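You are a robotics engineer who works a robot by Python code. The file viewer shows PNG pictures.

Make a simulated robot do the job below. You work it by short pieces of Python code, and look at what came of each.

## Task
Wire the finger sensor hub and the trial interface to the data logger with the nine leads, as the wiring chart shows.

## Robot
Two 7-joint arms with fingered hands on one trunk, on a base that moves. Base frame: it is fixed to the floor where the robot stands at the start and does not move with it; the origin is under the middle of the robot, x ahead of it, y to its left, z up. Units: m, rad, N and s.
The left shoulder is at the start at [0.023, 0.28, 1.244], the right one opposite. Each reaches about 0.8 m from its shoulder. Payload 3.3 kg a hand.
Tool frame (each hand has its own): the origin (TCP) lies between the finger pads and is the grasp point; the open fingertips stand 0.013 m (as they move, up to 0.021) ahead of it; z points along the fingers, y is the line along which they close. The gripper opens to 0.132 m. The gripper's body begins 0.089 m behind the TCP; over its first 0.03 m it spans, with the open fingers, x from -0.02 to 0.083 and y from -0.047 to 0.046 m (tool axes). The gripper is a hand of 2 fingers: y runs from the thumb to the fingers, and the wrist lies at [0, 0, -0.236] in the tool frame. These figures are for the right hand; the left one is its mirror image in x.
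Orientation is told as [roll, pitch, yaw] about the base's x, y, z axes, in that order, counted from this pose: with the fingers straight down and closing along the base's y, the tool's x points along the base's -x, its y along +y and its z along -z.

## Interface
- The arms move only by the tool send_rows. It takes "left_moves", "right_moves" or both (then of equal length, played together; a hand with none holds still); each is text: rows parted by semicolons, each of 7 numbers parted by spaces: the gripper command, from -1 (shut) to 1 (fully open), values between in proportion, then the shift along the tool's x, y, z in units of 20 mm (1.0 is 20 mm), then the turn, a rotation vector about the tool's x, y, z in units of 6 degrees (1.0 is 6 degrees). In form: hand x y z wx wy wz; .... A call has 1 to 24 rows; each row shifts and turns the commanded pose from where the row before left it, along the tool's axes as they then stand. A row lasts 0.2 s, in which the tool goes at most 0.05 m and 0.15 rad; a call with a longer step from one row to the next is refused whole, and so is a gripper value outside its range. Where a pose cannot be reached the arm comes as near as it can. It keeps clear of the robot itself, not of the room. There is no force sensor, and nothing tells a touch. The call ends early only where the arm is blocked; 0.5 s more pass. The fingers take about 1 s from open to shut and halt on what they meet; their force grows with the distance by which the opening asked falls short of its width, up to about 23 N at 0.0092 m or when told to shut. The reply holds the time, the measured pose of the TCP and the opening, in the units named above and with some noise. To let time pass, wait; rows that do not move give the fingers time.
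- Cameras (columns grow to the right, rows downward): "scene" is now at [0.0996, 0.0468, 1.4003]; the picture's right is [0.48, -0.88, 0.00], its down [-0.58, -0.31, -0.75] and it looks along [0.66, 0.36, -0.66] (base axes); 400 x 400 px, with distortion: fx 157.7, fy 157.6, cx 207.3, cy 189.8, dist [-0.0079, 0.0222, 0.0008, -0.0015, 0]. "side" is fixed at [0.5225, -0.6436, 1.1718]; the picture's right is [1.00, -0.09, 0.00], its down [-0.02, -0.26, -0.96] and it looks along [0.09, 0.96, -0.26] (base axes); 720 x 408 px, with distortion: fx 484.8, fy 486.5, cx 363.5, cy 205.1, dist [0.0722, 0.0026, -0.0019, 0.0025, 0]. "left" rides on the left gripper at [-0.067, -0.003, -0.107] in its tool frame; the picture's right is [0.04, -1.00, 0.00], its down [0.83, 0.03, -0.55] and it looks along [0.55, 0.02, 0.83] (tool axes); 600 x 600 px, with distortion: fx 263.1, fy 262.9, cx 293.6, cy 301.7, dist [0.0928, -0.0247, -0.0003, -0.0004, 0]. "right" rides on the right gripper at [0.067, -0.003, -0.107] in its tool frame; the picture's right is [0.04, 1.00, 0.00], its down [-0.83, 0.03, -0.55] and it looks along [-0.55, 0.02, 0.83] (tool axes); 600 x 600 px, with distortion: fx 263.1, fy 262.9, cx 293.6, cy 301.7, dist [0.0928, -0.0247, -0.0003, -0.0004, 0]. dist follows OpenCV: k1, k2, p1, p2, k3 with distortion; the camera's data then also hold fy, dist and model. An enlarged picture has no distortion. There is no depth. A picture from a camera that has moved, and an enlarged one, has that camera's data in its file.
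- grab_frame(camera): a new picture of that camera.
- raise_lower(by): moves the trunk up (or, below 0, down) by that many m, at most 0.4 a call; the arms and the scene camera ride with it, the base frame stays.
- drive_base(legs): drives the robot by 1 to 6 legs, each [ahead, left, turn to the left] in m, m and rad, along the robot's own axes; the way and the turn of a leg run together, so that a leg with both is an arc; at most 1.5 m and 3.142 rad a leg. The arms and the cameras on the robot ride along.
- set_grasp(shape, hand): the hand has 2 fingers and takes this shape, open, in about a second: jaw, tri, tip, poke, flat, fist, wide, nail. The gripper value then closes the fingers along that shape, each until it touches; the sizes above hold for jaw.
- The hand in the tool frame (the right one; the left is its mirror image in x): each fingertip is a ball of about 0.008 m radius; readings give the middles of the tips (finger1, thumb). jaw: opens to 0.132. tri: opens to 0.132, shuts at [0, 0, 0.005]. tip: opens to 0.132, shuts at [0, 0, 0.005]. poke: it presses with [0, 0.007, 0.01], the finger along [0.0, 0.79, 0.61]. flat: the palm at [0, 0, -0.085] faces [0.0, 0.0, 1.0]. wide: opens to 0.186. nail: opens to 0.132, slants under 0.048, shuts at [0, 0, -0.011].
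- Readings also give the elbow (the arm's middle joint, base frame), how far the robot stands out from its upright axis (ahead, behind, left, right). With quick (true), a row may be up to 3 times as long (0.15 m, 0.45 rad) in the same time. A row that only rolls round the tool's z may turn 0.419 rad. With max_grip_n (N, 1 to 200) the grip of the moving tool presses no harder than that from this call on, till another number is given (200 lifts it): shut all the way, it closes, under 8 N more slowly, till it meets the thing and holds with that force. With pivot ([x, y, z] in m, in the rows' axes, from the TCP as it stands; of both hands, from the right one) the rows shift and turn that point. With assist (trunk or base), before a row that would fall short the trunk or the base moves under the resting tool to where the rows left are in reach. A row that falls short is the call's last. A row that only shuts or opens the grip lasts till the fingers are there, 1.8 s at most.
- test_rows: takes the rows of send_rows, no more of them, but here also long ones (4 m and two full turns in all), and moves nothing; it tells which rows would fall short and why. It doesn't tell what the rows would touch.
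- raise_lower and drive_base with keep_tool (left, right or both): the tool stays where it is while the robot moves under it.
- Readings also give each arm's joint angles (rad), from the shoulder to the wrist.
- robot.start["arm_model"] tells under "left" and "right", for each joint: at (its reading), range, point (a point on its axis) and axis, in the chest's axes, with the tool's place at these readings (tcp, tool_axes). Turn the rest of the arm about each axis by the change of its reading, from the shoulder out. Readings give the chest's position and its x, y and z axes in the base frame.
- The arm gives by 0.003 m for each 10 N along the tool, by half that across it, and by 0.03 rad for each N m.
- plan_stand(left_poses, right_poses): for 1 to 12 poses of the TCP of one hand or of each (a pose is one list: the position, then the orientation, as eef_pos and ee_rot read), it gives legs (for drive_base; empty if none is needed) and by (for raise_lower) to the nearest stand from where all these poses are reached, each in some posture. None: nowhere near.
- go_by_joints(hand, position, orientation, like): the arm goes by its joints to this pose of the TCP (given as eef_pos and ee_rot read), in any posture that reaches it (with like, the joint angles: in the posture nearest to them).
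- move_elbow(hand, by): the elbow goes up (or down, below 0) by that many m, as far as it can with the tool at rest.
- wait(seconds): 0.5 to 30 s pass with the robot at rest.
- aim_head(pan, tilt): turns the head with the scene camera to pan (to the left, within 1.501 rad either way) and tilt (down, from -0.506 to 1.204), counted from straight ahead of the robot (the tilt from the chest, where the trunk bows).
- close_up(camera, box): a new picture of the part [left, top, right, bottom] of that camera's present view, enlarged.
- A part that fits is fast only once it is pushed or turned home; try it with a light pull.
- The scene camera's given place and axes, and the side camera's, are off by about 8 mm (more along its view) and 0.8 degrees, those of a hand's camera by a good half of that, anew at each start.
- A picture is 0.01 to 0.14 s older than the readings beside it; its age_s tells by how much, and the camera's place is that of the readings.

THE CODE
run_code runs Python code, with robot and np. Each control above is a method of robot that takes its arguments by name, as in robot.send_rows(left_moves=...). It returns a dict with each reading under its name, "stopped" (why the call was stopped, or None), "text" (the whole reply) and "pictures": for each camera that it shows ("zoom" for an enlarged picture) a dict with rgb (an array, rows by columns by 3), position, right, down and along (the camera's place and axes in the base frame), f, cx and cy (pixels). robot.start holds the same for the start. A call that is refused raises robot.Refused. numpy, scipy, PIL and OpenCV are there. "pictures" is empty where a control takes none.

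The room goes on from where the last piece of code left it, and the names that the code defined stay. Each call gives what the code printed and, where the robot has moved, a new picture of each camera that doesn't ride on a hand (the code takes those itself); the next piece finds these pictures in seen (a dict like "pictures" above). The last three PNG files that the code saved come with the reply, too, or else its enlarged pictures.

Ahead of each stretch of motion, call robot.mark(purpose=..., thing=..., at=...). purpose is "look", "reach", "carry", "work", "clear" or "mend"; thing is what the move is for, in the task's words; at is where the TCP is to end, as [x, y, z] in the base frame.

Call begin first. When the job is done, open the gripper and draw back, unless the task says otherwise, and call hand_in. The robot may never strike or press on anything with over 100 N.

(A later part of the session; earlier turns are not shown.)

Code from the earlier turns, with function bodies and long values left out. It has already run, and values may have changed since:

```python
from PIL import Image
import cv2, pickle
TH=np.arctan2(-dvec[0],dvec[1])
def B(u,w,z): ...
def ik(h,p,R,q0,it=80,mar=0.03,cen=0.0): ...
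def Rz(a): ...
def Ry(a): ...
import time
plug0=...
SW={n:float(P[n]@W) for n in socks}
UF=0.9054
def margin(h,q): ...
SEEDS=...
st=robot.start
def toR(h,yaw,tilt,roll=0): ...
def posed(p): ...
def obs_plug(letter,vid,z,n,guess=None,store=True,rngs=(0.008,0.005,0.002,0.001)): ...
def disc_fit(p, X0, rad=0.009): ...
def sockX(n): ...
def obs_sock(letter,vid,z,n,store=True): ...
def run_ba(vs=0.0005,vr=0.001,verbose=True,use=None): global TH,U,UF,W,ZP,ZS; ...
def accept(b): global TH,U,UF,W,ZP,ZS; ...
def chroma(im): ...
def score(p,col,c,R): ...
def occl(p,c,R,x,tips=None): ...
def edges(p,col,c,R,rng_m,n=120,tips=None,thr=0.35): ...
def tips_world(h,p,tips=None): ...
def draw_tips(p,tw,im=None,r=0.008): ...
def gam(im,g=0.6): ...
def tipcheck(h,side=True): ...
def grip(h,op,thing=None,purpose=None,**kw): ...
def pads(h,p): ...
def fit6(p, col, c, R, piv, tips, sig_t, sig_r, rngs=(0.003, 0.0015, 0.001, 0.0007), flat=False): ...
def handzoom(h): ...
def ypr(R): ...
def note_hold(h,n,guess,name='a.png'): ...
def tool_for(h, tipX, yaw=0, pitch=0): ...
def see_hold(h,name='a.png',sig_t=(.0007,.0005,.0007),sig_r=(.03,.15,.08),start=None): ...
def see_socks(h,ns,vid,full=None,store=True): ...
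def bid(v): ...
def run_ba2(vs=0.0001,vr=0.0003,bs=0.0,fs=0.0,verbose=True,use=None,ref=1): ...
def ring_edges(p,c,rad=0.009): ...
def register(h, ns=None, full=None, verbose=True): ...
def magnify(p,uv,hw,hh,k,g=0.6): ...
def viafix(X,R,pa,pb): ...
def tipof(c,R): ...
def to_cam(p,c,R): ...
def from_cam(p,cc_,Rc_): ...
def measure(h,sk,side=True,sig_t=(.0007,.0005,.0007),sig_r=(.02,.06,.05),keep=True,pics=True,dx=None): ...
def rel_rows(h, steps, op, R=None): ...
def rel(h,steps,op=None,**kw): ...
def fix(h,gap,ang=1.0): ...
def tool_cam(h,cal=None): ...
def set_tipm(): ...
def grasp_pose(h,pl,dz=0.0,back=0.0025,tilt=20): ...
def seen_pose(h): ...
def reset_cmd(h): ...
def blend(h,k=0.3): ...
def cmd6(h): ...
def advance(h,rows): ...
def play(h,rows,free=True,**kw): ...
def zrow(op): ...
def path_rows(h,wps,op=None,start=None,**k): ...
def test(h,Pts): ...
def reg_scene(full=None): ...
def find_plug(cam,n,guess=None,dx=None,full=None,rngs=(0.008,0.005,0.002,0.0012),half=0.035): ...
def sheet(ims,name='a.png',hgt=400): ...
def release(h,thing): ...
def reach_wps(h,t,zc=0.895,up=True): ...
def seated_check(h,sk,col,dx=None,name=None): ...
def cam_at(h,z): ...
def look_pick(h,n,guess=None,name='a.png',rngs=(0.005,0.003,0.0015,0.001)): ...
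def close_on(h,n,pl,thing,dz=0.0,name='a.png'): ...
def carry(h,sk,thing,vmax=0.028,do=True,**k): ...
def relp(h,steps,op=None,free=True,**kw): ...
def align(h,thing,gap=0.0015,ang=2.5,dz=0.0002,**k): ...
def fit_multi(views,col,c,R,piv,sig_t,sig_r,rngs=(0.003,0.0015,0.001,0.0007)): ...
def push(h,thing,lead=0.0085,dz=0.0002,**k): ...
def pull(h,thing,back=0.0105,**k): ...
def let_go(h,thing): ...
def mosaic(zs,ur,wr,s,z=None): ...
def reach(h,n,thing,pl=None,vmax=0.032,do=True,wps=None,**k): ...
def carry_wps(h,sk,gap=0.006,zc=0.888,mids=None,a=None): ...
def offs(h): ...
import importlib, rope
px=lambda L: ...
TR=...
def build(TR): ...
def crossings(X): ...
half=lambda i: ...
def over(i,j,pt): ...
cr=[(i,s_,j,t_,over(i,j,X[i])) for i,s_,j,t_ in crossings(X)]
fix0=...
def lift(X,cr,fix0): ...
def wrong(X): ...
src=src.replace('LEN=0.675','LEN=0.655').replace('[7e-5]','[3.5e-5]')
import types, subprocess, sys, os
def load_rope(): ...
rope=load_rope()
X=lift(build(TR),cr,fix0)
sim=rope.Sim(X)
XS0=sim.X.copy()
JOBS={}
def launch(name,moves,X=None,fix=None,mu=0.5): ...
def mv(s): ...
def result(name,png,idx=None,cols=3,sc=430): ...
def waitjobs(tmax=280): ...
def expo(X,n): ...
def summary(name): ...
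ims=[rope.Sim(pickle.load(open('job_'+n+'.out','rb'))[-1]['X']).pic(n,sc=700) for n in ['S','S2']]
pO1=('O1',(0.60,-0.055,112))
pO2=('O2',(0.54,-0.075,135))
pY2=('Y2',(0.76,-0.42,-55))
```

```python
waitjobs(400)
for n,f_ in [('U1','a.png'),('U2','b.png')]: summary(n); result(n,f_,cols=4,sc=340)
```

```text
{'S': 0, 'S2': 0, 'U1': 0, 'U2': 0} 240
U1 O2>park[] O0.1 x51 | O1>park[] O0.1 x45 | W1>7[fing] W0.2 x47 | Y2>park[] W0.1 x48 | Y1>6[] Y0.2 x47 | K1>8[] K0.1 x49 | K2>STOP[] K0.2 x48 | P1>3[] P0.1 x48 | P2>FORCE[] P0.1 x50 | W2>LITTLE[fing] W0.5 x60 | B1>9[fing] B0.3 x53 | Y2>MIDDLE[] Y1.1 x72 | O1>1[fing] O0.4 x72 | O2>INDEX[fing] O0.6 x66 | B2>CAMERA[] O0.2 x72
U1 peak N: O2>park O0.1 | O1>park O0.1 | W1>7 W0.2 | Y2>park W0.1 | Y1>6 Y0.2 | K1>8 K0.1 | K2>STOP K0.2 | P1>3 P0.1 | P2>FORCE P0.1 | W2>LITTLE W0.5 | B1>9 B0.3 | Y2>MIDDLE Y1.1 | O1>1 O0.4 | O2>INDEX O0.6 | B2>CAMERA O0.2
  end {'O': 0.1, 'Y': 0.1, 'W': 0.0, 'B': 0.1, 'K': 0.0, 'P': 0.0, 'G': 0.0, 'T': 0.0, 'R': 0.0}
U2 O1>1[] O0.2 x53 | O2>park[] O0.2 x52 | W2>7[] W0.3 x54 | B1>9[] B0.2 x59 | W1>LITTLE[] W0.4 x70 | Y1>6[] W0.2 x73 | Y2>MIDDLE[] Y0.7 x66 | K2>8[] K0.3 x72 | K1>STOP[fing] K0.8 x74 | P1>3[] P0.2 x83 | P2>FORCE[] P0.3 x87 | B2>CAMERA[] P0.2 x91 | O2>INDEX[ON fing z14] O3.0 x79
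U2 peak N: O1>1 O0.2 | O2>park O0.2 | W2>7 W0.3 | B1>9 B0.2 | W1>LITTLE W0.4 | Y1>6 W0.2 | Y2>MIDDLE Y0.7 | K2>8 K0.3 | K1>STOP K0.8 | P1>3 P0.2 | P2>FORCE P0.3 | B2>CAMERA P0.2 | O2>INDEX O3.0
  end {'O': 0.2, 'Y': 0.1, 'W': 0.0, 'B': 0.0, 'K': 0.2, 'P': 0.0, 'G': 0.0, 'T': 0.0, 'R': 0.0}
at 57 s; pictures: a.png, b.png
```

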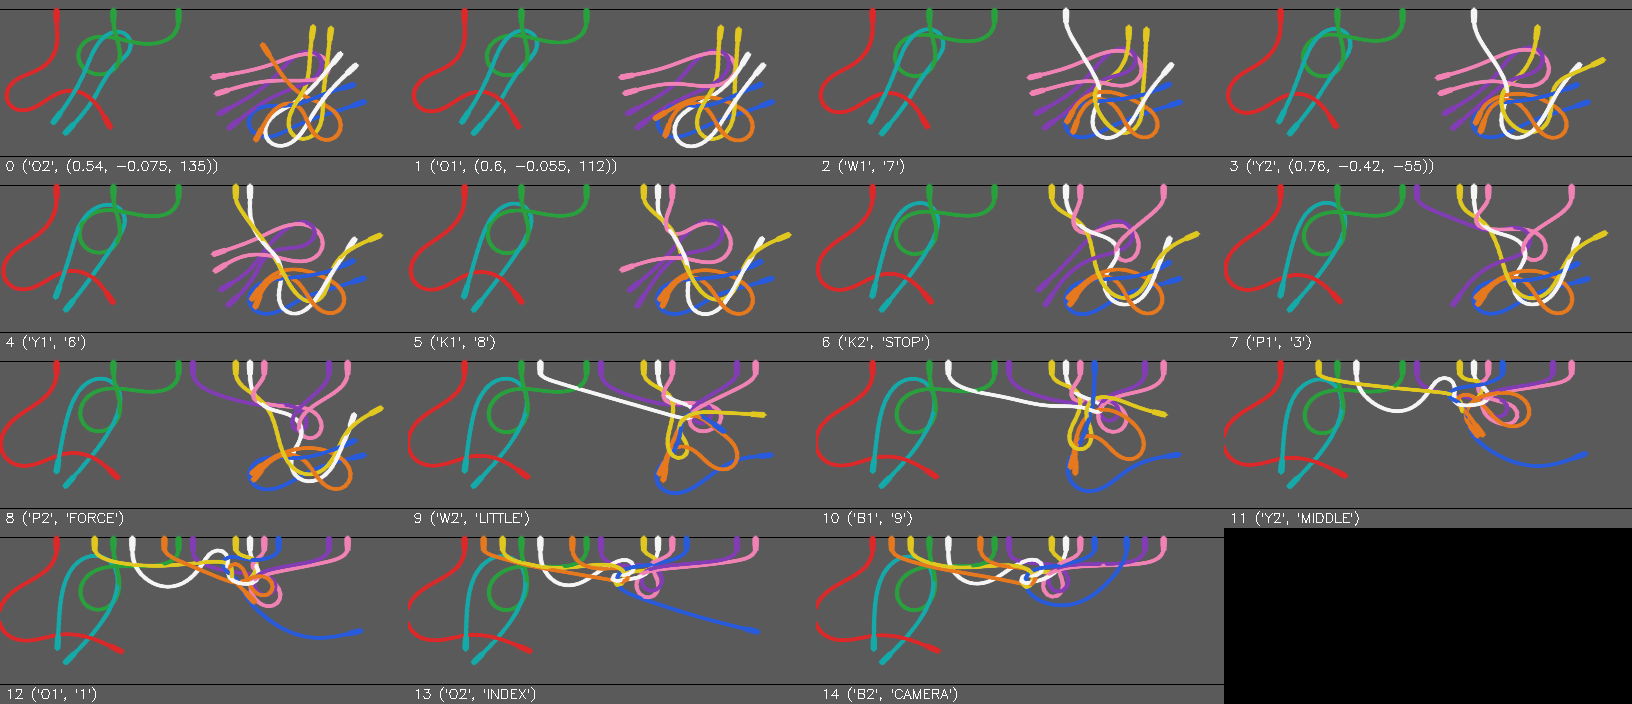

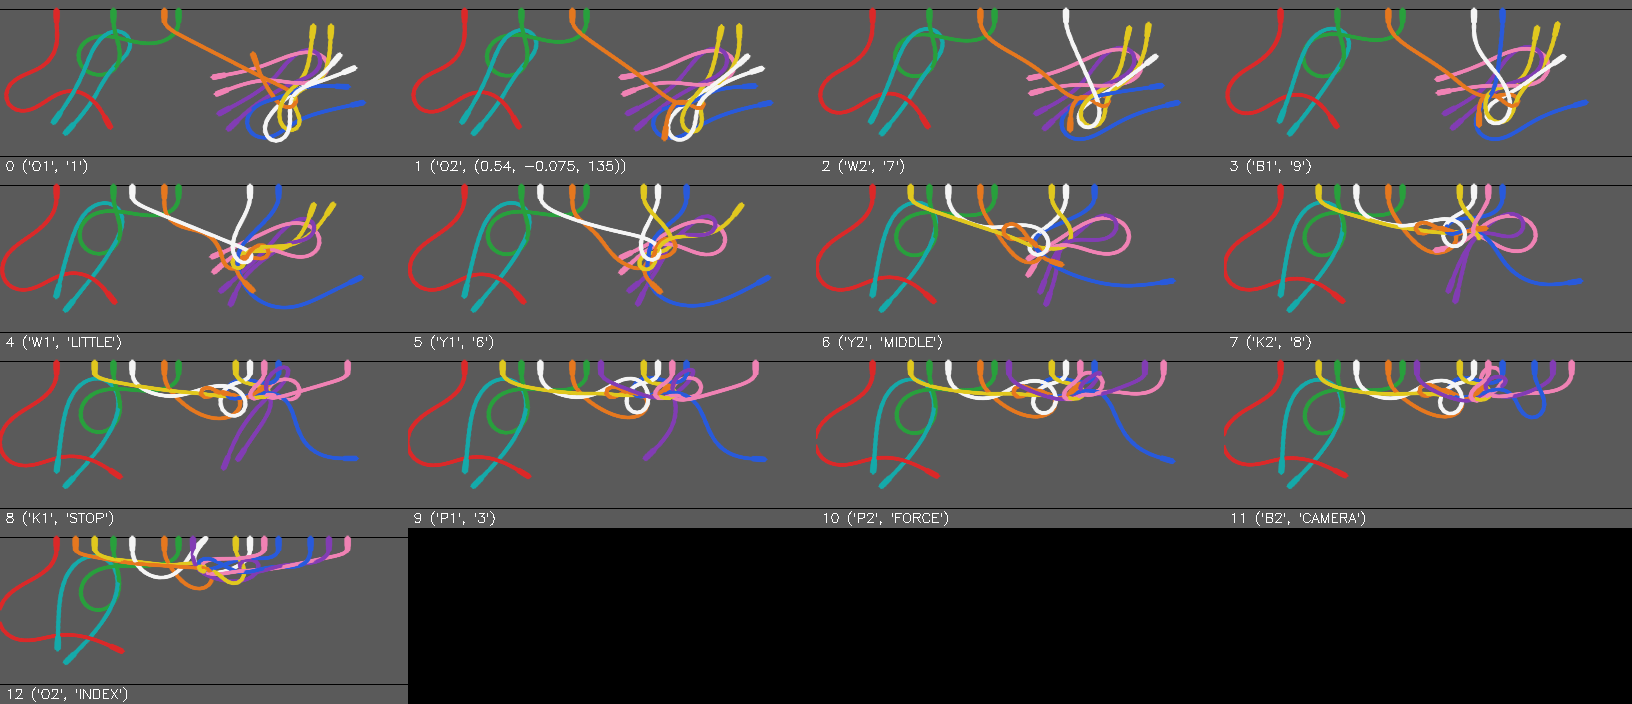

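```python
launch('S4',mv('T2>5 R1>4 O1>1 W2>LITTLE B1>9 Y2>MIDDLE O2>INDEX W1>7 Y1>6 K2>8 K1>STOP P1>3 P2>FORCE B2>CAMERA T1>MOTOR'))
pO2b=('O2',(0.56,-0.06,120))
launch('U3',mv('R1>4 T2>5')+[('O2',(0.53,-0.11,150)),('O1',(0.60,-0.06,112))]+mv('W1>7')+[('Y2',(0.78,-0.41,-50))]+mv('Y1>6 K1>8 K2>STOP P1>3 P2>FORCE O1>1 W2>LITTLE B1>9 Y2>MIDDLE O2>INDEX B2>CAMERA T1>MOTOR'))
waitjobs(500)
for n,f_ in [('S4','a.png'),('U3','b.png')]: summary(n); out=pickle.load(open('job_'+n+'.out','rb')); result(n,f_,cols=4,sc=340,idx=None if n=='S4' else [0,1,10,11,12,13,14,15,16,17])
```

```text
{'S': 0, 'S2': 0, 'U1': 0, 'U2': 0, 'S4': 0, 'U3': 0} 310
S4 T2>5[] T0.4 x49 | R1>4[] R0.4 x47 | O1>1[] O0.3 x49 | W2>LITTLE[] W0.4 x60 | B1>9[] W0.1 x59 | Y2>MIDDLE[] Y0.4 x63 | O2>INDEX[ON fing] Y0.9 x65 | W1>7[fing pit-10] O0.2 x64 | Y1>6[ON fing] P0.3 x71 | K2>8[] K0.1 x69 | K1>STOP[] K1.2 x73 | P1>3[] P0.1 x81 | P2>FORCE[] P0.2 x85 | B2>CAMERA[] P0.1 x91 | T1>MOTOR[] T0.6 x107
S4 peak N: T2>5 T0.4 | R1>4 R0.4 | O1>1 O0.3 | W2>LITTLE W0.4 | B1>9 W0.1 | Y2>MIDDLE Y0.4 | O2>INDEX Y0.9 | W1>7 O0.2 | Y1>6 P0.3 | K2>8 K0.1 | K1>STOP K1.2 | P1>3 P0.1 | P2>FORCE P0.2 | B2>CAMERA P0.1 | T1>MOTOR T0.6
  end {'O': 0.1, 'Y': 0.0, 'W': 0.0, 'B': 0.0, 'K': 0.0, 'P': 0.0, 'G': 0.1, 'T': 0.2, 'R': 0.0}
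U3 R1>4[] R0.4 x53 | T2>5[] T0.3 x50 | O2>park[] B0.1 x47 | O1>park[] O0.0 x44 | W1>7[] W0.3 x46 | Y2>park[] W0.1 x47 | Y1>6[] Y0.2 x47 | K1>8[] Y0.1 x49 | K2>STOP[] K0.2 x50 | P1>3[] P0.1 x52 | P2>FORCE[] P0.3 x55 | O1>1[fing] O0.3 x49 | W2>LITTLE[fing] W0.4 x56 | B1>9[fing] W0.2 x51 | Y2>MIDDLE[] Y1.2 x62 | O2>INDEX[fing] O1.2 x72 | B2>CAMERA[] O0.2 x74 | T1>MOTOR[] G2.2 x85
U3 peak N: R1>4 R0.4 | T2>5 T0.3 | O2>park B0.1 | O1>park O0.0 | W1>7 W0.3 | Y2>park W0.1 | Y1>6 Y0.2 | K1>8 Y0.1 | K2>STOP K0.2 | P1>3 P0.1 | P2>FORCE P0.3 | O1>1 O0.3 | W2>LITTLE W0.4 | B1>9 W0.2 | Y2>MIDDLE Y1.2 | O2>INDEX O1.2 | B2>CAMERA O0.2 | T1>MOTOR G2.2
  end {'O': 0.1, 'Y': 0.1, 'W': 0.0, 'B': 0.0, 'K': 0.0, 'P': 0.0, 'G': 0.1, 'T': 0.2, 'R': 0.0}
at 57 s; pictures: a.png, b.png
```

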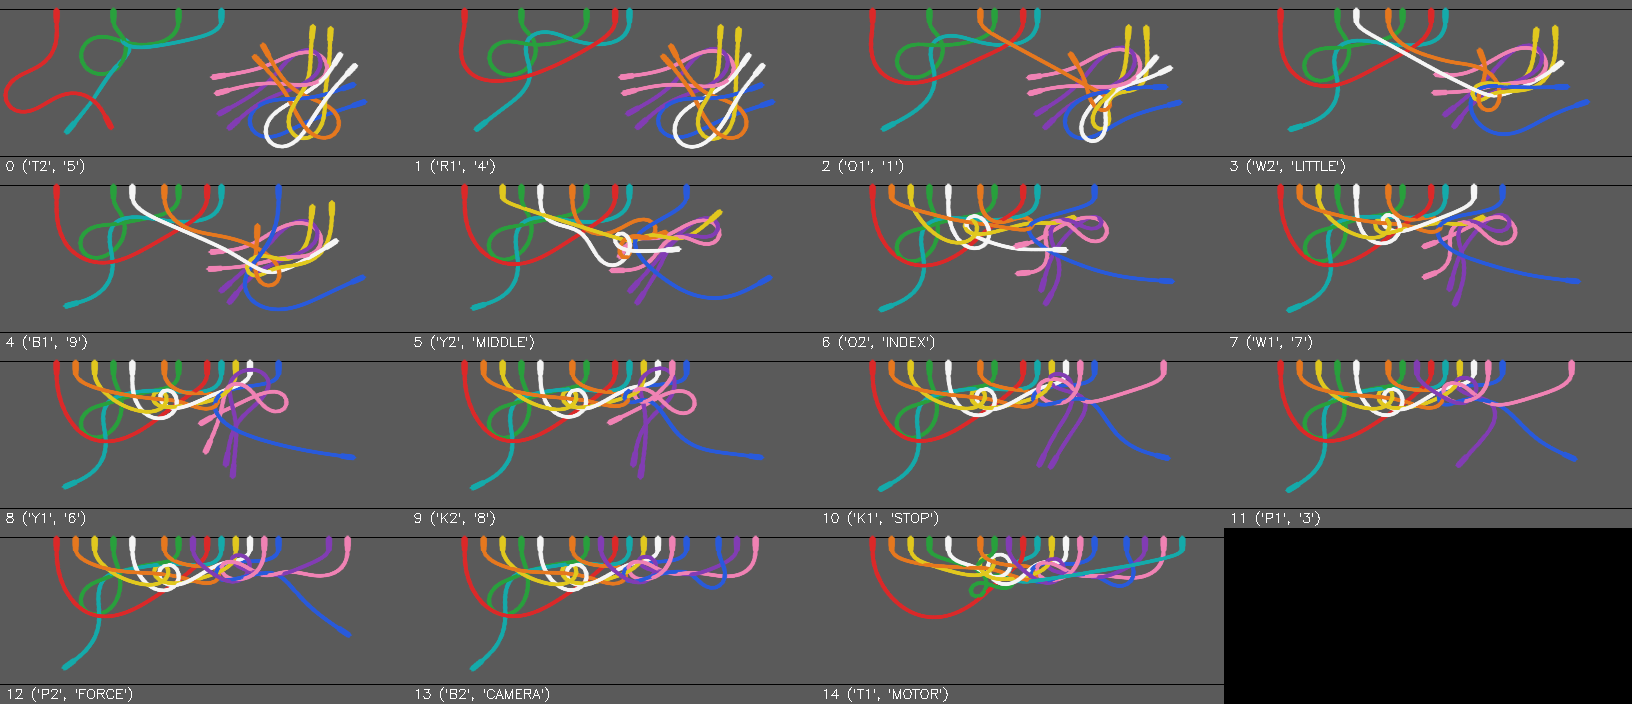

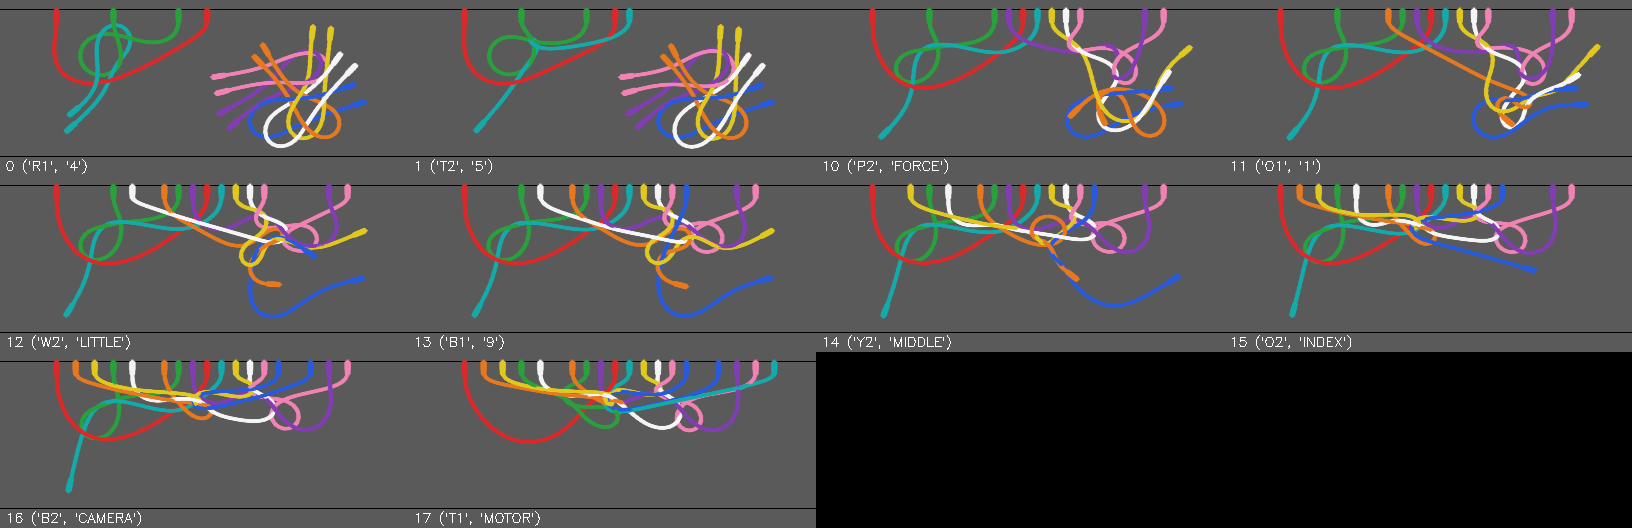

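```python
out=pickle.load(open('job_S4.out','rb')); XA,fA=out[1]['X'],out[1]['fix']
S5=mv('O1>1 W2>LITTLE')+[('O2',(0.56,-0.05,130))]+mv('B1>9 W1>7 Y1>6 Y2>MIDDLE O2>INDEX K2>8 K1>STOP P1>3 P2>FORCE B2>CAMERA T1>MOTOR')
U4=[('O2',(0.525,-0.13,160)),('O1',(0.60,-0.06,112))]+mv('W1>7')+[('Y2',(0.80,-0.39,-40))]+mv('Y1>6 K1>8 K2>STOP P1>3 P2>FORCE W2>LITTLE B1>9 O1>1 Y2>MIDDLE O2>INDEX B2>CAMERA T1>MOTOR')
launch('S5',S5,XA,fA); launch('S5h',S5,XA,fA,mu=1.0); waitjobs(500)
for n,f_ in [('S5','a.png'),('S5h','b.png')]: summary(n); result(n,f_,cols=4,sc=340,idx=[1,2,5,6,7,9,12,13])
launch('U4h',U4,XA,fA,mu=1.0)
S6=mv('O1>1 W2>LITTLE B1>9 W1>7 Y1>6 Y2>MIDDLE O2>INDEX K2>8 K1>STOP P1>3 P2>FORCE B2>CAMERA T1>MOTOR'); launch('S6h',S6,XA,fA,mu=1.0)
```

```text
{'S': 0, 'S2': 0, 'U1': 0, 'U2': 0, 'S4': 0, 'U3': 0, 'S5': 0, 'S5h': 0} 332
S5 O1>1[] O0.3 x49 | W2>LITTLE[] W0.4 x59 | O2>park[] O0.3 x55 | B1>9[] B0.1 x56 | W1>7[fing] W0.2 x71 | Y1>6[] Y0.2 x73 | Y2>MIDDLE[] Y0.8 x65 | O2>INDEX[fing pit-10] O2.1 x80 | K2>8[] O0.4 x84 | K1>STOP[] K0.3 x83 | P1>3[] K0.2 x87 | P2>FORCE[] P0.2 x87 | B2>CAMERA[fing] B0.9 x101 | T1>MOTOR[] T0.5 x111
S5 peak N: O1>1 O0.3 | W2>LITTLE W0.4 | O2>park O0.3 | B1>9 B0.1 | W1>7 W0.2 | Y1>6 Y0.2 | Y2>MIDDLE Y0.8 | O2>INDEX O2.1 | K2>8 O0.4 | K1>STOP K0.3 | P1>3 K0.2 | P2>FORCE P0.2 | B2>CAMERA B0.9 | T1>MOTOR T0.5
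  end {'O': 0.1, 'Y': 0.1, 'W': 0.0, 'B': 0.1, 'K': 0.0, 'P': 0.0, 'G': 0.1, 'T': 0.2, 'R': 0.0}
S5h O1>1[] O0.4 x55 | W2>LITTLE[] W0.3 x62 | O2>park[] O0.4 x67 | B1>9[] B0.3 x66 | W1>7[fing] O0.3 x66 | Y1>6[] Y0.3 x68 | Y2>MIDDLE[] Y0.6 x81 | O2>INDEX[fing z16] O4.6 x84 | K2>8[] O2.0 x90 | K1>STOP[] K0.8 x88 | P1>3[] K0.2 x88 | P2>FORCE[] P0.9 x93 | B2>CAMERA[fing z11 pit-15] B1.8 x111 | T1>MOTOR[] T1.0 x125
S5h peak N: O1>1 O0.4 | W2>LITTLE W0.3 | O2>park O0.4 | B1>9 B0.3 | W1>7 O0.3 | Y1>6 Y0.3 | Y2>MIDDLE Y0.6 | O2>INDEX O4.6 | K2>8 O2.0 | K1>STOP K0.8 | P1>3 K0.2 | P2>FORCE P0.9 | B2>CAMERA B1.8 | T1>MOTOR T1.0
  end {'O': 0.1, 'Y': 0.0, 'W': 0.3, 'B': 0.0, 'K': 0.0, 'P': 0.0, 'G': 0.2, 'T': 0.6, 'R': 0.0}
at 57 s; pictures: a.png, b.png
```

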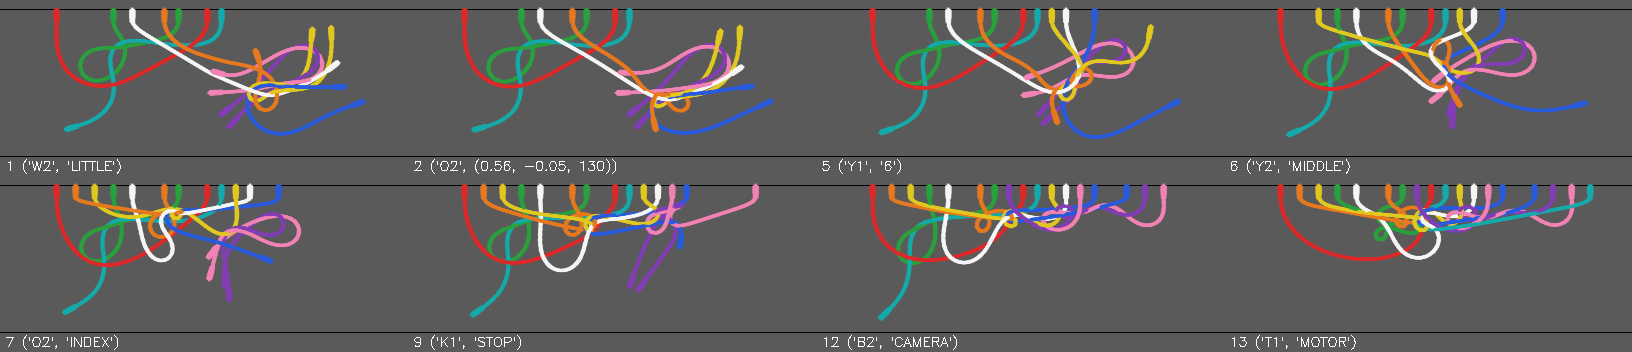

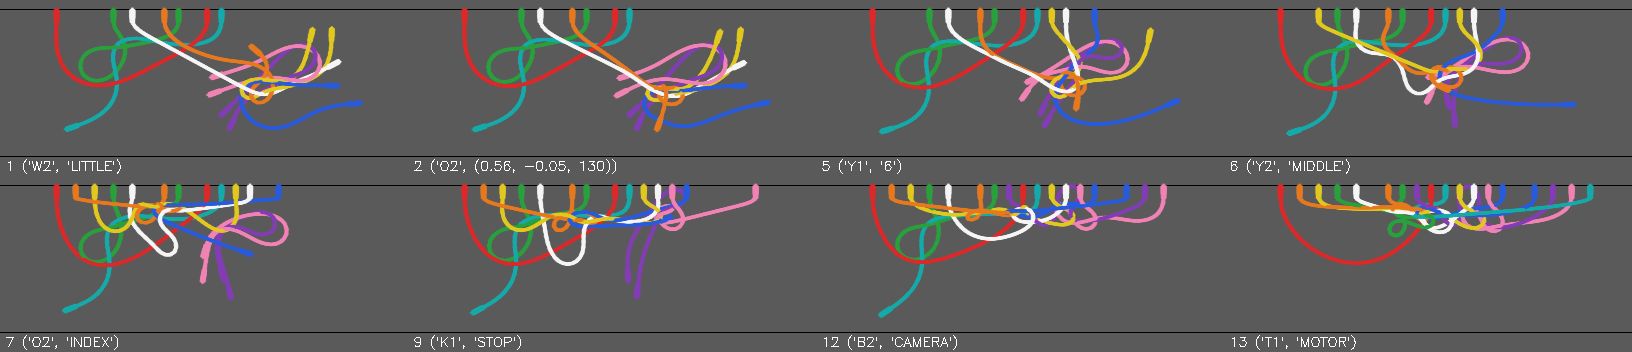

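```python
waitjobs(500)
summary('S6h'); summary('U4h'); result('U4h','a.png',cols=4,sc=340,idx=[3,8,9,11,12,13,14,15]);
```

```text
{'S': 0, 'S2': 0, 'U1': 0, 'U2': 0, 'S4': 0, 'U3': 0, 'S5': 0, 'S5h': 0, 'U4h': 0, 'S6h': 0} 272
S6h O1>1[] O0.4 x55 | W2>LITTLE[] W0.3 x62 | B1>9[] W0.1 x63 | W1>7[fing] W0.3 x64 | Y1>6[] Y0.2 x68 | Y2>MIDDLE[] Y0.9 x71 | O2>INDEX[ON fing] O2.6 x102 | K2>8[] O0.4 x114 | K1>STOP[] K0.7 x118 | P1>3[] K0.3 x112 | P2>FORCE[] P0.3 x118 | B2>CAMERA[ON fing] B1.8 x105 | T1>MOTOR[] T1.5 x140
U4h O2>park[] O0.1 x47 | O1>park[] O0.0 x45 | W1>7[] W0.5 x51 | Y2>park[] W0.1 x49 | Y1>6[] Y0.3 x48 | K1>8[] Y0.1 x50 | K2>STOP[] K0.4 x51 | P1>3[fing] P0.3 x53 | P2>FORCE[] P0.7 x56 | W2>LITTLE[fing] W0.7 x58 | B1>9[] W0.2 x57 | O1>1[ON fing] O0.5 x58 | Y2>MIDDLE[] Y1.6 x60 | O2>INDEX[fing] O3.2 x88 | B2>CAMERA[] O1.9 x94 | T1>MOTOR[] T1.6 x106
U4h peak N: O2>park O0.1 | O1>park O0.0 | W1>7 W0.5 | Y2>park W0.1 | Y1>6 Y0.3 | K1>8 Y0.1 | K2>STOP K0.4 | P1>3 P0.3 | P2>FORCE P0.7 | W2>LITTLE W0.7 | B1>9 W0.2 | O1>1 O0.5 | Y2>MIDDLE Y1.6 | O2>INDEX O3.2 | B2>CAMERA O1.9 | T1>MOTOR T1.6
  end {'O': 0.2, 'Y': 0.0, 'W': 0.4, 'B': 0.0, 'K': 0.0, 'P': 0.0, 'G': 0.1, 'T': 0.7, 'R': 0.0}
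at 57 s; pictures: a.png
```

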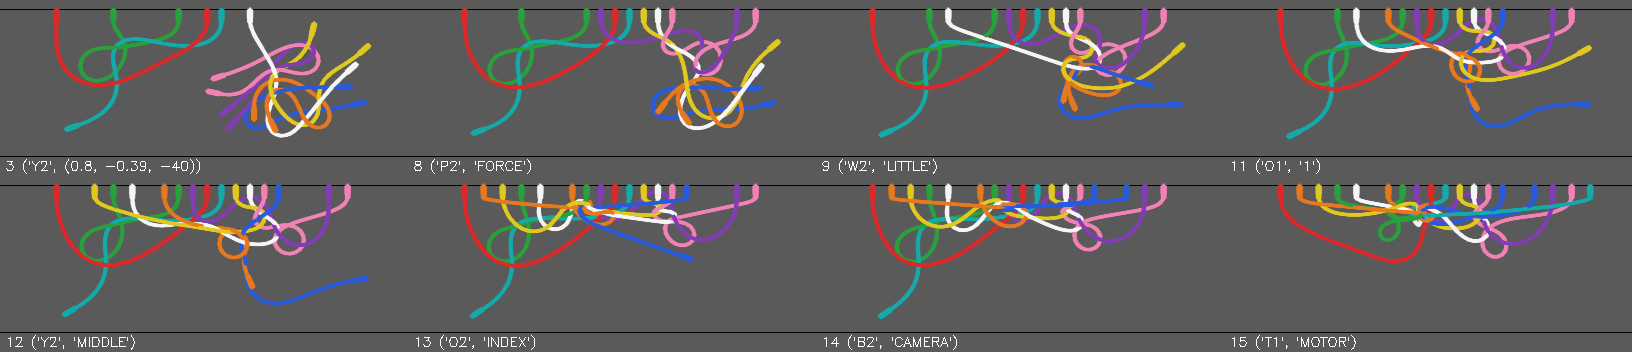

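```python
tail=' B1>9 W1>7 Y1>6 Y2>MIDDLE K2>8 K1>STOP'
launch('A1',mv('O1>INDEX O2>1 W2>LITTLE'+tail),XA,fA,mu=0.7); launch('A2',mv('O2>INDEX O1>1 W2>LITTLE'+tail),XA,fA,mu=0.7); waitjobs(400)
launch('A3',mv('W2>LITTLE O2>INDEX O1>1'+tail),XA,fA,mu=0.7); launch('A4',mv('W2>LITTLE Y2>MIDDLE O2>INDEX O1>1 B1>9 W1>7 Y1>6 K2>8 K1>STOP'),XA,fA,mu=0.7); waitjobs(400)
ims=[]
for n in ['A1','A2','A3','A4']:
    out=summary(n); ims.append(np.hstack([rope.Sim(out[i]['X']).pic('%s %d %s'%(n,i,out[i]['mv'][:2]),sc=350) for i in (0,1,2,6)]))
Image.fromarray(np.vstack(ims)).save('a.png')
```

```text
{'S': 0, 'S2': 0, 'U1': 0, 'U2': 0, 'S4': 0, 'U3': 0, 'S5': 0, 'S5h': 0, 'U4h': 0, 'S6h': 0, 'A1': 0, 'A2': 0} 198
{'S': 0, 'S2': 0, 'U1': 0, 'U2': 0, 'S4': 0, 'U3': 0, 'S5': 0, 'S5h': 0, 'U4h': 0, 'S6h': 0, 'A1': 0, 'A2': 0, 'A3': 0, 'A4': 0} 158
A1 O1>INDEX[] O0.5 x63 | O2>1[] O0.5 x69 | W2>LITTLE[fing] W0.5 x68 | B1>9[fing] B0.2 x63 | W1>7[] B0.1 x70 | Y1>6[fing] Y0.2 x75 | Y2>MIDDLE[] Y0.6 x90 | K2>8[] Y0.2 x90 | K1>STOP[] K0.6 x97
A2 O2>INDEX[] O0.6 x65 | O1>1[] O0.4 x75 | W2>LITTLE[ON fing] W0.4 x66 | B1>9[fing z10] B1.0 x68 | W1>7[ON fing] B0.4 x69 | Y1>6[] P0.2 x72 | Y2>MIDDLE[fing] Y0.6 x71 | K2>8[] Y0.2 x83 | K1>STOP[] K0.6 x86
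A3 W2>LITTLE[] W1.0 x52 | O2>INDEX[] O0.5 x63 | O1>1[] O0.5 x67 | B1>9[fing] O0.2 x64 | W1>7[fing] Y0.1 x57 | Y1>6[] P0.3 x61 | Y2>MIDDLE[] Y0.9 x58 | K2>8[] Y0.2 x72 | K1>STOP[fing] K0.4 x69
A4 W2>LITTLE[] W1.0 x52 | Y2>MIDDLE[] Y0.6 x85 | O2>INDEX[fing] O0.6 x78 | O1>1[] O0.3 x72 | B1>9[fing] B0.3 x68 | W1>7[ON fing] B0.5 x65 | Y1>6[ON fing] P0.1 x72 | K2>8[] K0.2 x82 | K1>STOP[ON fing] K0.4 x74
at 57 s; pictures: a.png
```

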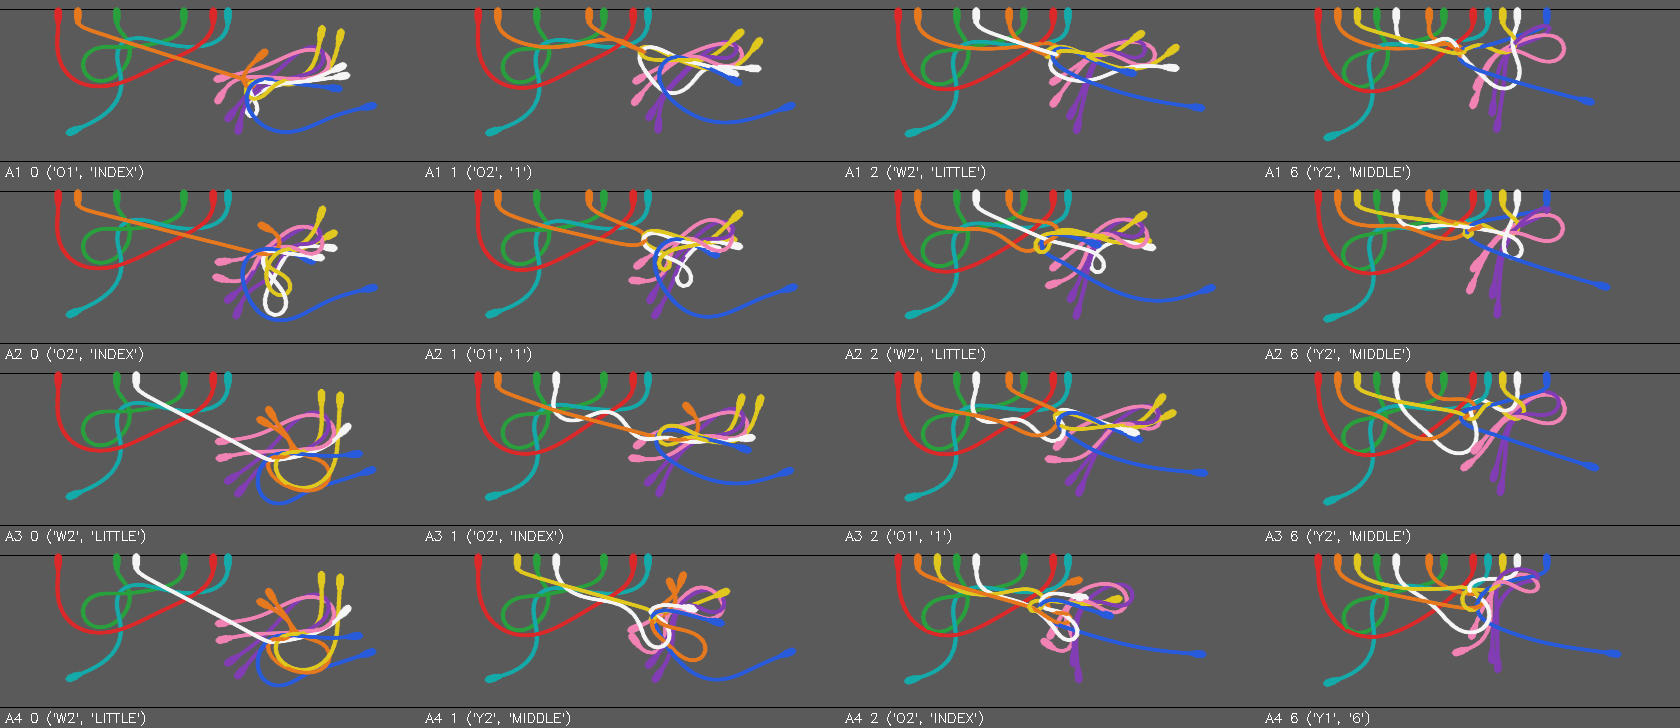

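```python
tail2=' W1>7 Y1>6 Y2>MIDDLE K2>8 K1>STOP P1>3 P2>FORCE B2>CAMERA T1>MOTOR'
launch('A5',mv('W2>LITTLE B1>9 O2>INDEX O1>1'+tail2),XA,fA,mu=0.7); launch('A6',mv('W2>LITTLE O1>INDEX O2>1 B1>9'+tail2),XA,fA,mu=0.7)
dxs,fs_=reg_scene(); res_=[find_plug('scene',n,dx=dxs,full=fs_) for n in ['R1','T1','T2']]
for n,r_ in zip(['R1','T1','T2'],res_): plug0[n]=r_[0]
def chest(stand,zc=1.144):
    u,w,hd=stand; Rc=Rz(TH+np.radians(hd))@Ry(0.0446)
    return B(u,w,zc)+Rc@np.array([0.011,-0.005,0]),Rc
def best_ik(h,stand,a6,n=6,seeds=None):
    c,Rc=chest(stand); a6=np.r_[a6,np.zeros(6-len(a6))]; out=[]
    dy=np.radians(a6[3]-stand[2])*(1 if h=='left' else -1)
    for s_ in (seeds or SEEDS+[np.array([1.0,0.6,-0.8,1.8,-1.0,-0.8,-0.3])]):
        q0=s_.copy(); q0[6]=np.clip(q0[6]+dy,-2.8,2.8); q,e=ik(h,Rc.T@(B(*a6[:3])-c),Rc.T@toR(h,*a6[3:]),q0,it=70,cen=0.25,mar=0.04)
        if e<1e-3: out.append((round(margin(h,q),2),q.round(2).tolist()))
    return max(out) if out else None
for stand in [(0.358,0.011,0.5),(0.358,-0.05,0),(0.358,-0.08,0),(0.358,0.0,-10)]:
    print(stand)
    g_=plug0['T2']
    print('  T2',best_ik('left',stand,grasp_pose('left',g_)))
    print('  R1',best_ik('left',stand,grasp_pose('left',plug0['R1'])))
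    for sk in ['5','4']: print('  ',sk,best_ik('left',stand,[UF-0.008,SW[sk],0.868,0,20]))
```

```text
scene reg 12 [ 0.2  0.5  0.1 -0.3 -0.9  1.1]
scene R1 [   0.5795    0.3622 -143.8093] moved [ 2.7  1.3 -1.3] 112 0.19
scene T1 [  0.5526   0.4757 140.8601] moved [0.  0.1 0.1] 106 0.18
scene T2 [  0.5861   0.5166 140.9203] moved [0.  0.  0.7] 106 0.24
(0.358, 0.011, 0.5)
  T2 None
  R1 (np.float64(0.1), [1.9, 1.2, -2.02, 2.14, -1.37, 0.34, -1.6])
   5 (np.float64(0.09), [1.3, -0.31, -0.44, 0.58, -1.23, -1.38, 0.16])
   4 (np.float64(0.24), [1.77, -0.14, -1.89, 0.89, -1.22, 0.03, 1.06])
(0.358, -0.05, 0)
  T2 None
  R1 None
   5 (np.float64(0.26), [1.78, -0.05, -1.9, 1.01, -1.21, 0.01, 1.1])
   4 (np.float64(0.28), [1.8, 0.1, -1.9, 1.17, -1.19, -0.01, 1.1])
(0.358, -0.08, 0)
  T2 None
  R1 None
   5 (np.float64(0.27), [1.8, 0.05, -1.9, 1.13, -1.19, -0.01, 1.1])
   4 (np.float64(0.29), [1.81, 0.19, -1.9, 1.24, -1.18, -0.03, 1.07])
(0.358, 0.0, -10)
  T2 None
  R1 (np.float64(0.11), [0.07, 1.69, -0.23, 2.3, -1.36, 0.31, -1.63])
   5 (np.float64(0.25), [1.84, 0.06, -1.96, 1.22, -1.22, -0.0, 1.35])
   4 (np.float64(0.26), [1.86, 0.21, -1.96, 1.38, -1.2, -0.04, 1.36])
at 57 s; pictures: 434_zoom.png, 435_zoom.png, 436_zoom.png
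```

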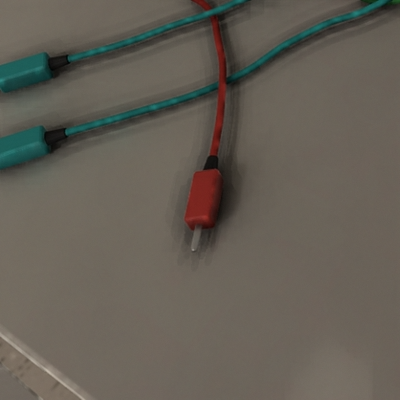

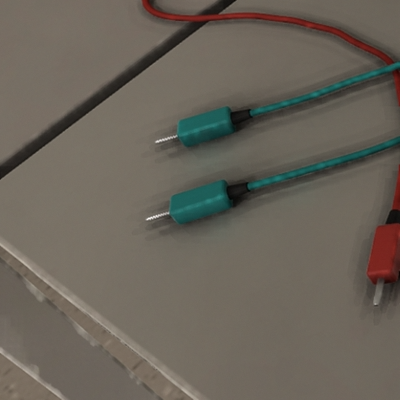

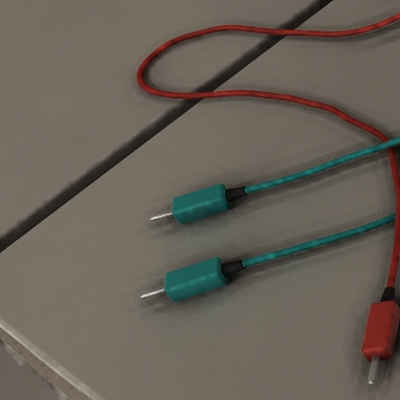

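```python
waitjobs(400); summary('A5'); summary('A6')
core=' W2>LITTLE O2>INDEX O1>1 B1>9 W1>7 Y1>6 Y2>MIDDLE K2>8 K1>STOP P1>3 P2>FORCE B2>CAMERA '
launch('E3',mv('R1>4 T2>5'+core+'T1>MOTOR'),mu=0.8); launch('E4',mv('R1>4 T1>5'+core+'T2>MOTOR'),mu=0.8); waitjobs(500)
summary('E3'); summary('E4')
launch('E2',mv('T2>5 R1>4'+core+'T1>MOTOR'),mu=0.8); launch('E5',mv('R1>4'+core+'T2>5 T1>MOTOR'),mu=0.8); waitjobs(500)
summary('E2'); summary('E5'); ims=[]
for n in ['A5','A6','E2','E3','E4','E5']:
    out=pickle.load(open('job_'+n+'.out','rb')); ims.append(np.hstack([rope.Sim(out[i]['X']).pic('%s %d %s'%(n,i,out[i]['mv'][:2]),sc=450)[:190] for i in (-7,-2,-1)]))
Image.fromarray(np.vstack(ims)).save('a.png')
```

```text
{'S': 0, 'S2': 0, 'U1': 0, 'U2': 0, 'S4': 0, 'U3': 0, 'S5': 0, 'S5h': 0, 'U4h': 0, 'S6h': 0, 'A1': 0, 'A2': 0, 'A3': 0, 'A4': 0, 'A5': 0, 'A6': 0} 166
A5 W2>LITTLE[] W1.0 x52 | B1>9[] W0.2 x53 | O2>INDEX[] O0.5 x66 | O1>1[ON fing] O0.5 x68 | W1>7[fing] O0.2 x63 | Y1>6[] P0.2 x66 | Y2>MIDDLE[] K0.7 x59 | K2>8[] Y0.4 x65 | K1>STOP[fing] K0.5 x68 | P1>3[] P0.2 x74 | P2>FORCE[] P0.3 x78 | B2>CAMERA[] B0.2 x82 | T1>MOTOR[] G1.8 x99
A6 W2>LITTLE[] W1.0 x52 | O1>INDEX[] O0.6 x59 | O2>1[] O0.5 x66 | B1>9[fing] O0.2 x65 | W1>7[fing] W0.1 x63 | Y1>6[fing] Y0.2 x66 | Y2>MIDDLE[] Y1.3 x82 | K2>8[] Y0.3 x80 | K1>STOP[ON fing] W0.6 x78 | P1>3[fing] P0.2 x84 | P2>FORCE[] P0.4 x94 | B2>CAMERA[] P0.2 x92 | T1>MOTOR[] T1.2 x125
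{'S': 0, 'S2': 0, 'U1': 0, 'U2': 0, 'S4': 0, 'U3': 0, 'S5': 0, 'S5h': 0, 'U4h': 0, 'S6h': 0, 'A1': 0, 'A2': 0, 'A3': 0, 'A4': 0, 'A5': 0, 'A6': 0, 'E3': 0, 'E4': 0} 276
E3 R1>4[] R0.4 x53 | T2>5[] T0.4 x50 | W2>LITTLE[] W0.6 x47 | O2>INDEX[] O0.5 x59 | O1>1[] Y0.6 x59 | B1>9[fing] B0.1 x52 | W1>7[] W0.2 x57 | Y1>6[] Y0.2 x61 | Y2>MIDDLE[] Y0.7 x64 | K2>8[] Y0.3 x76 | K1>STOP[ON fing] K0.6 x74 | P1>3[fing] P0.3 x76 | P2>FORCE[] P0.4 x84 | B2>CAMERA[] P0.2 x84 | T1>MOTOR[] T1.3 x120
E4 R1>4[] R0.4 x53 | T1>5[] T0.2 x49 | W2>LITTLE[] W1.0 x45 | O2>INDEX[] O0.5 x55 | O1>1[] Y0.4 x53 | B1>9[] B0.2 x52 | W1>7[] W0.2 x57 | Y1>6[] Y0.2 x59 | Y2>MIDDLE[fing] Y0.6 x59 | K2>8[] Y0.3 x77 | K1>STOP[ON fing] K0.9 x75 | P1>3[fing] K0.3 x85 | P2>FORCE[] P0.3 x87 | B2>CAMERA[] P0.2 x85 | T2>MOTOR[] G1.8 x98
{'S': 0, 'S2': 0, 'U1': 0, 'U2': 0, 'S4': 0, 'U3': 0, 'S5': 0, 'S5h': 0, 'U4h': 0, 'S6h': 0, 'A1': 0, 'A2': 0, 'A3': 0, 'A4': 0, 'A5': 0, 'A6': 0, 'E3': 0, 'E4': 0, 'E2': 0, 'E5': 0} 288
E2 T2>5[] T0.5 x53 | R1>4[] R0.3 x47 | W2>LITTLE[] W0.7 x50 | O2>INDEX[] O0.5 x69 | O1>1[] O0.5 x63 | B1>9[fing] O0.2 x60 | W1>7[fing] W0.1 x57 | Y1>6[] P0.3 x62 | Y2>MIDDLE[] Y0.9 x70 | K2>8[] Y0.4 x78 | K1>STOP[fing] K0.6 x79 | P1>3[] P0.3 x77 | P2>FORCE[] P0.5 x81 | B2>CAMERA[] P0.3 x87 | T1>MOTOR[] T1.0 x101
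E5 R1>4[] R0.4 x53 | W2>LITTLE[] W1.0 x51 | O2>INDEX[] O0.5 x71 | O1>1[] O0.5 x66 | B1>9[fing] O0.2 x65 | W1>7[fing] Y0.1 x62 | Y1>6[] Y0.2 x63 | Y2>MIDDLE[] Y0.8 x66 | K2>8[] Y0.4 x76 | K1>STOP[ON fing] K0.6 x71 | P1>3[fing] K0.3 x74 | P2>FORCE[] P0.4 x78 | B2>CAMERA[] P0.2 x80 | T2>5[] T0.4 x83 | T1>MOTOR[] T0.7 x105
at 57 s; pictures: a.png
```

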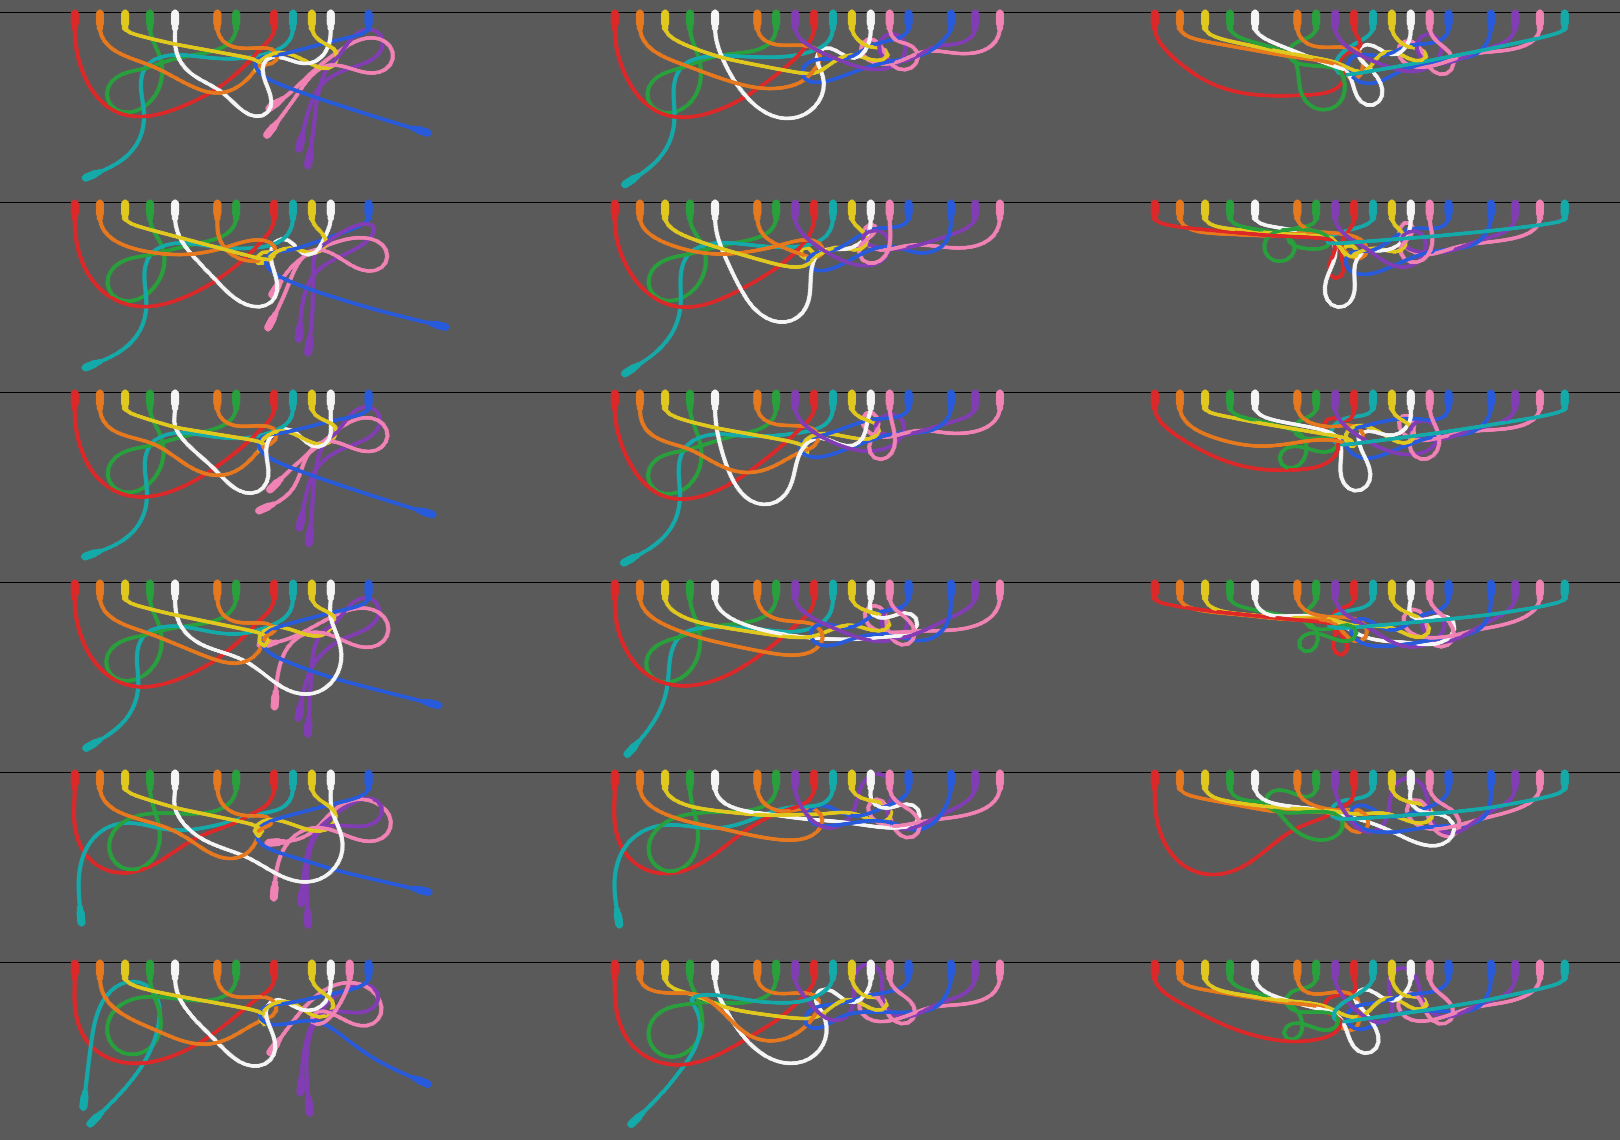

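```python
pl=reach('left','R1','red lead')
```

```text
left 23 rows t 62.1 cmd [   0.583     0.3631    0.8352 -143.8257   20.0987    0.0452] seen-cmd [-1.3 -1.3  1.3] grip 0.0283 q [2.065, 1.175, -2.234, 2.175, -1.274, 0.358, -1.574]
plug [   0.5825    0.3635 -144.3821] dz by scale -0.48 pitch,roll [-0.3 -0.4] needed shift along,across,up [-3.7  0.6 -0.4] yaw -0.6 136 0.04
at 62 s; pictures: scene, side, b.png
```

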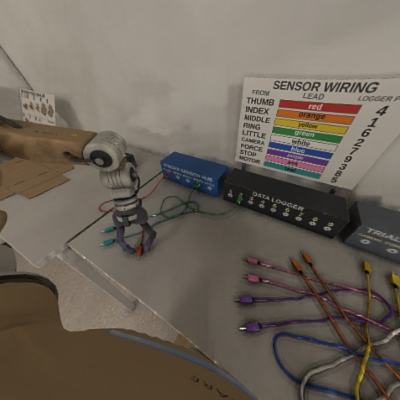

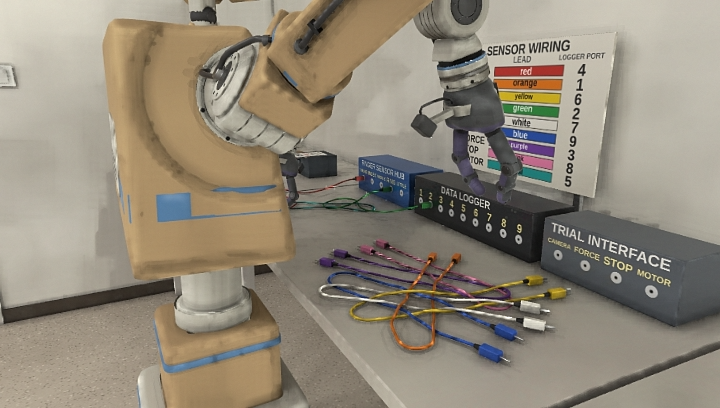

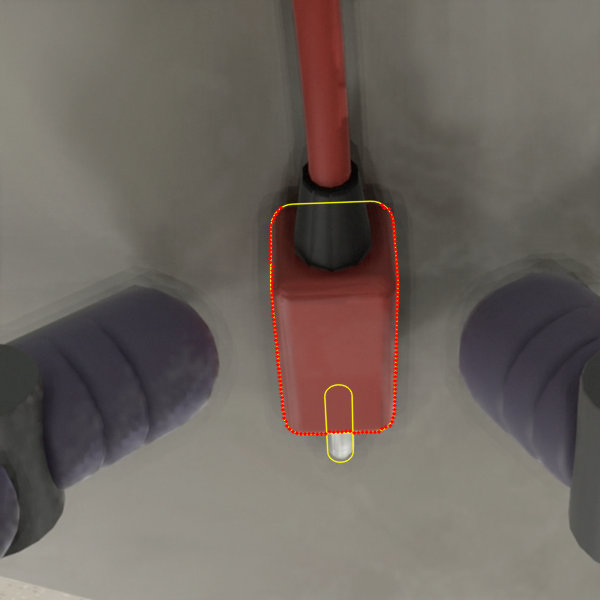

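```python
close_on('left','R1',pl,'red lead',dz=-0.0005,name='b.png')
if 0.007<st['left_grip_width']<0.0125 and carry('left','4','red lead'): measure('left','4',side='use')
```

```text
left 5 rows t 63.6 cmd [   0.5861    0.3646    0.8344 -144.393    20.0819    0.0386] seen-cmd [-1.  -0.4  0.2] grip 0.011 q [2.058, 1.162, -2.236, 2.152, -1.272, 0.361, -1.595]
held R1 ypr [-143.2   -0.1    1.3] dz -0.13 pad in plug frame [-2.9 -1.   1.8] 79
left 23 rows t 69.4 cmd [ 0.8765  0.0722  0.8676 -0.6825 20.1967 -1.2876] seen-cmd [ 1.5 -0.9  1.2] grip 0.011 q [1.854, -0.047, -1.965, 1.243, -1.141, 0.021, 1.299]
rings [('1', 72), ('4', 54), ('6', 58), ('7', 72), ('8', 72)] corr [ 1.84 -1.67 -0.83  0.65  2.09 -0.51  0.05] rms 0.063
hand: change [-0.25  0.79  0.12] [-0.3 -0.9 -1.3] tip-socket [-5.97  1.46  0.78] yaw,pitch,roll [-0.9  0.9 -0.1] 87
both: tip-socket [-5.7   1.44  0.71] yaw,pitch,roll [-0.9  1.2 -0.1] [88, 27]
at 70 s; pictures: scene, side, b.png, a.png
```

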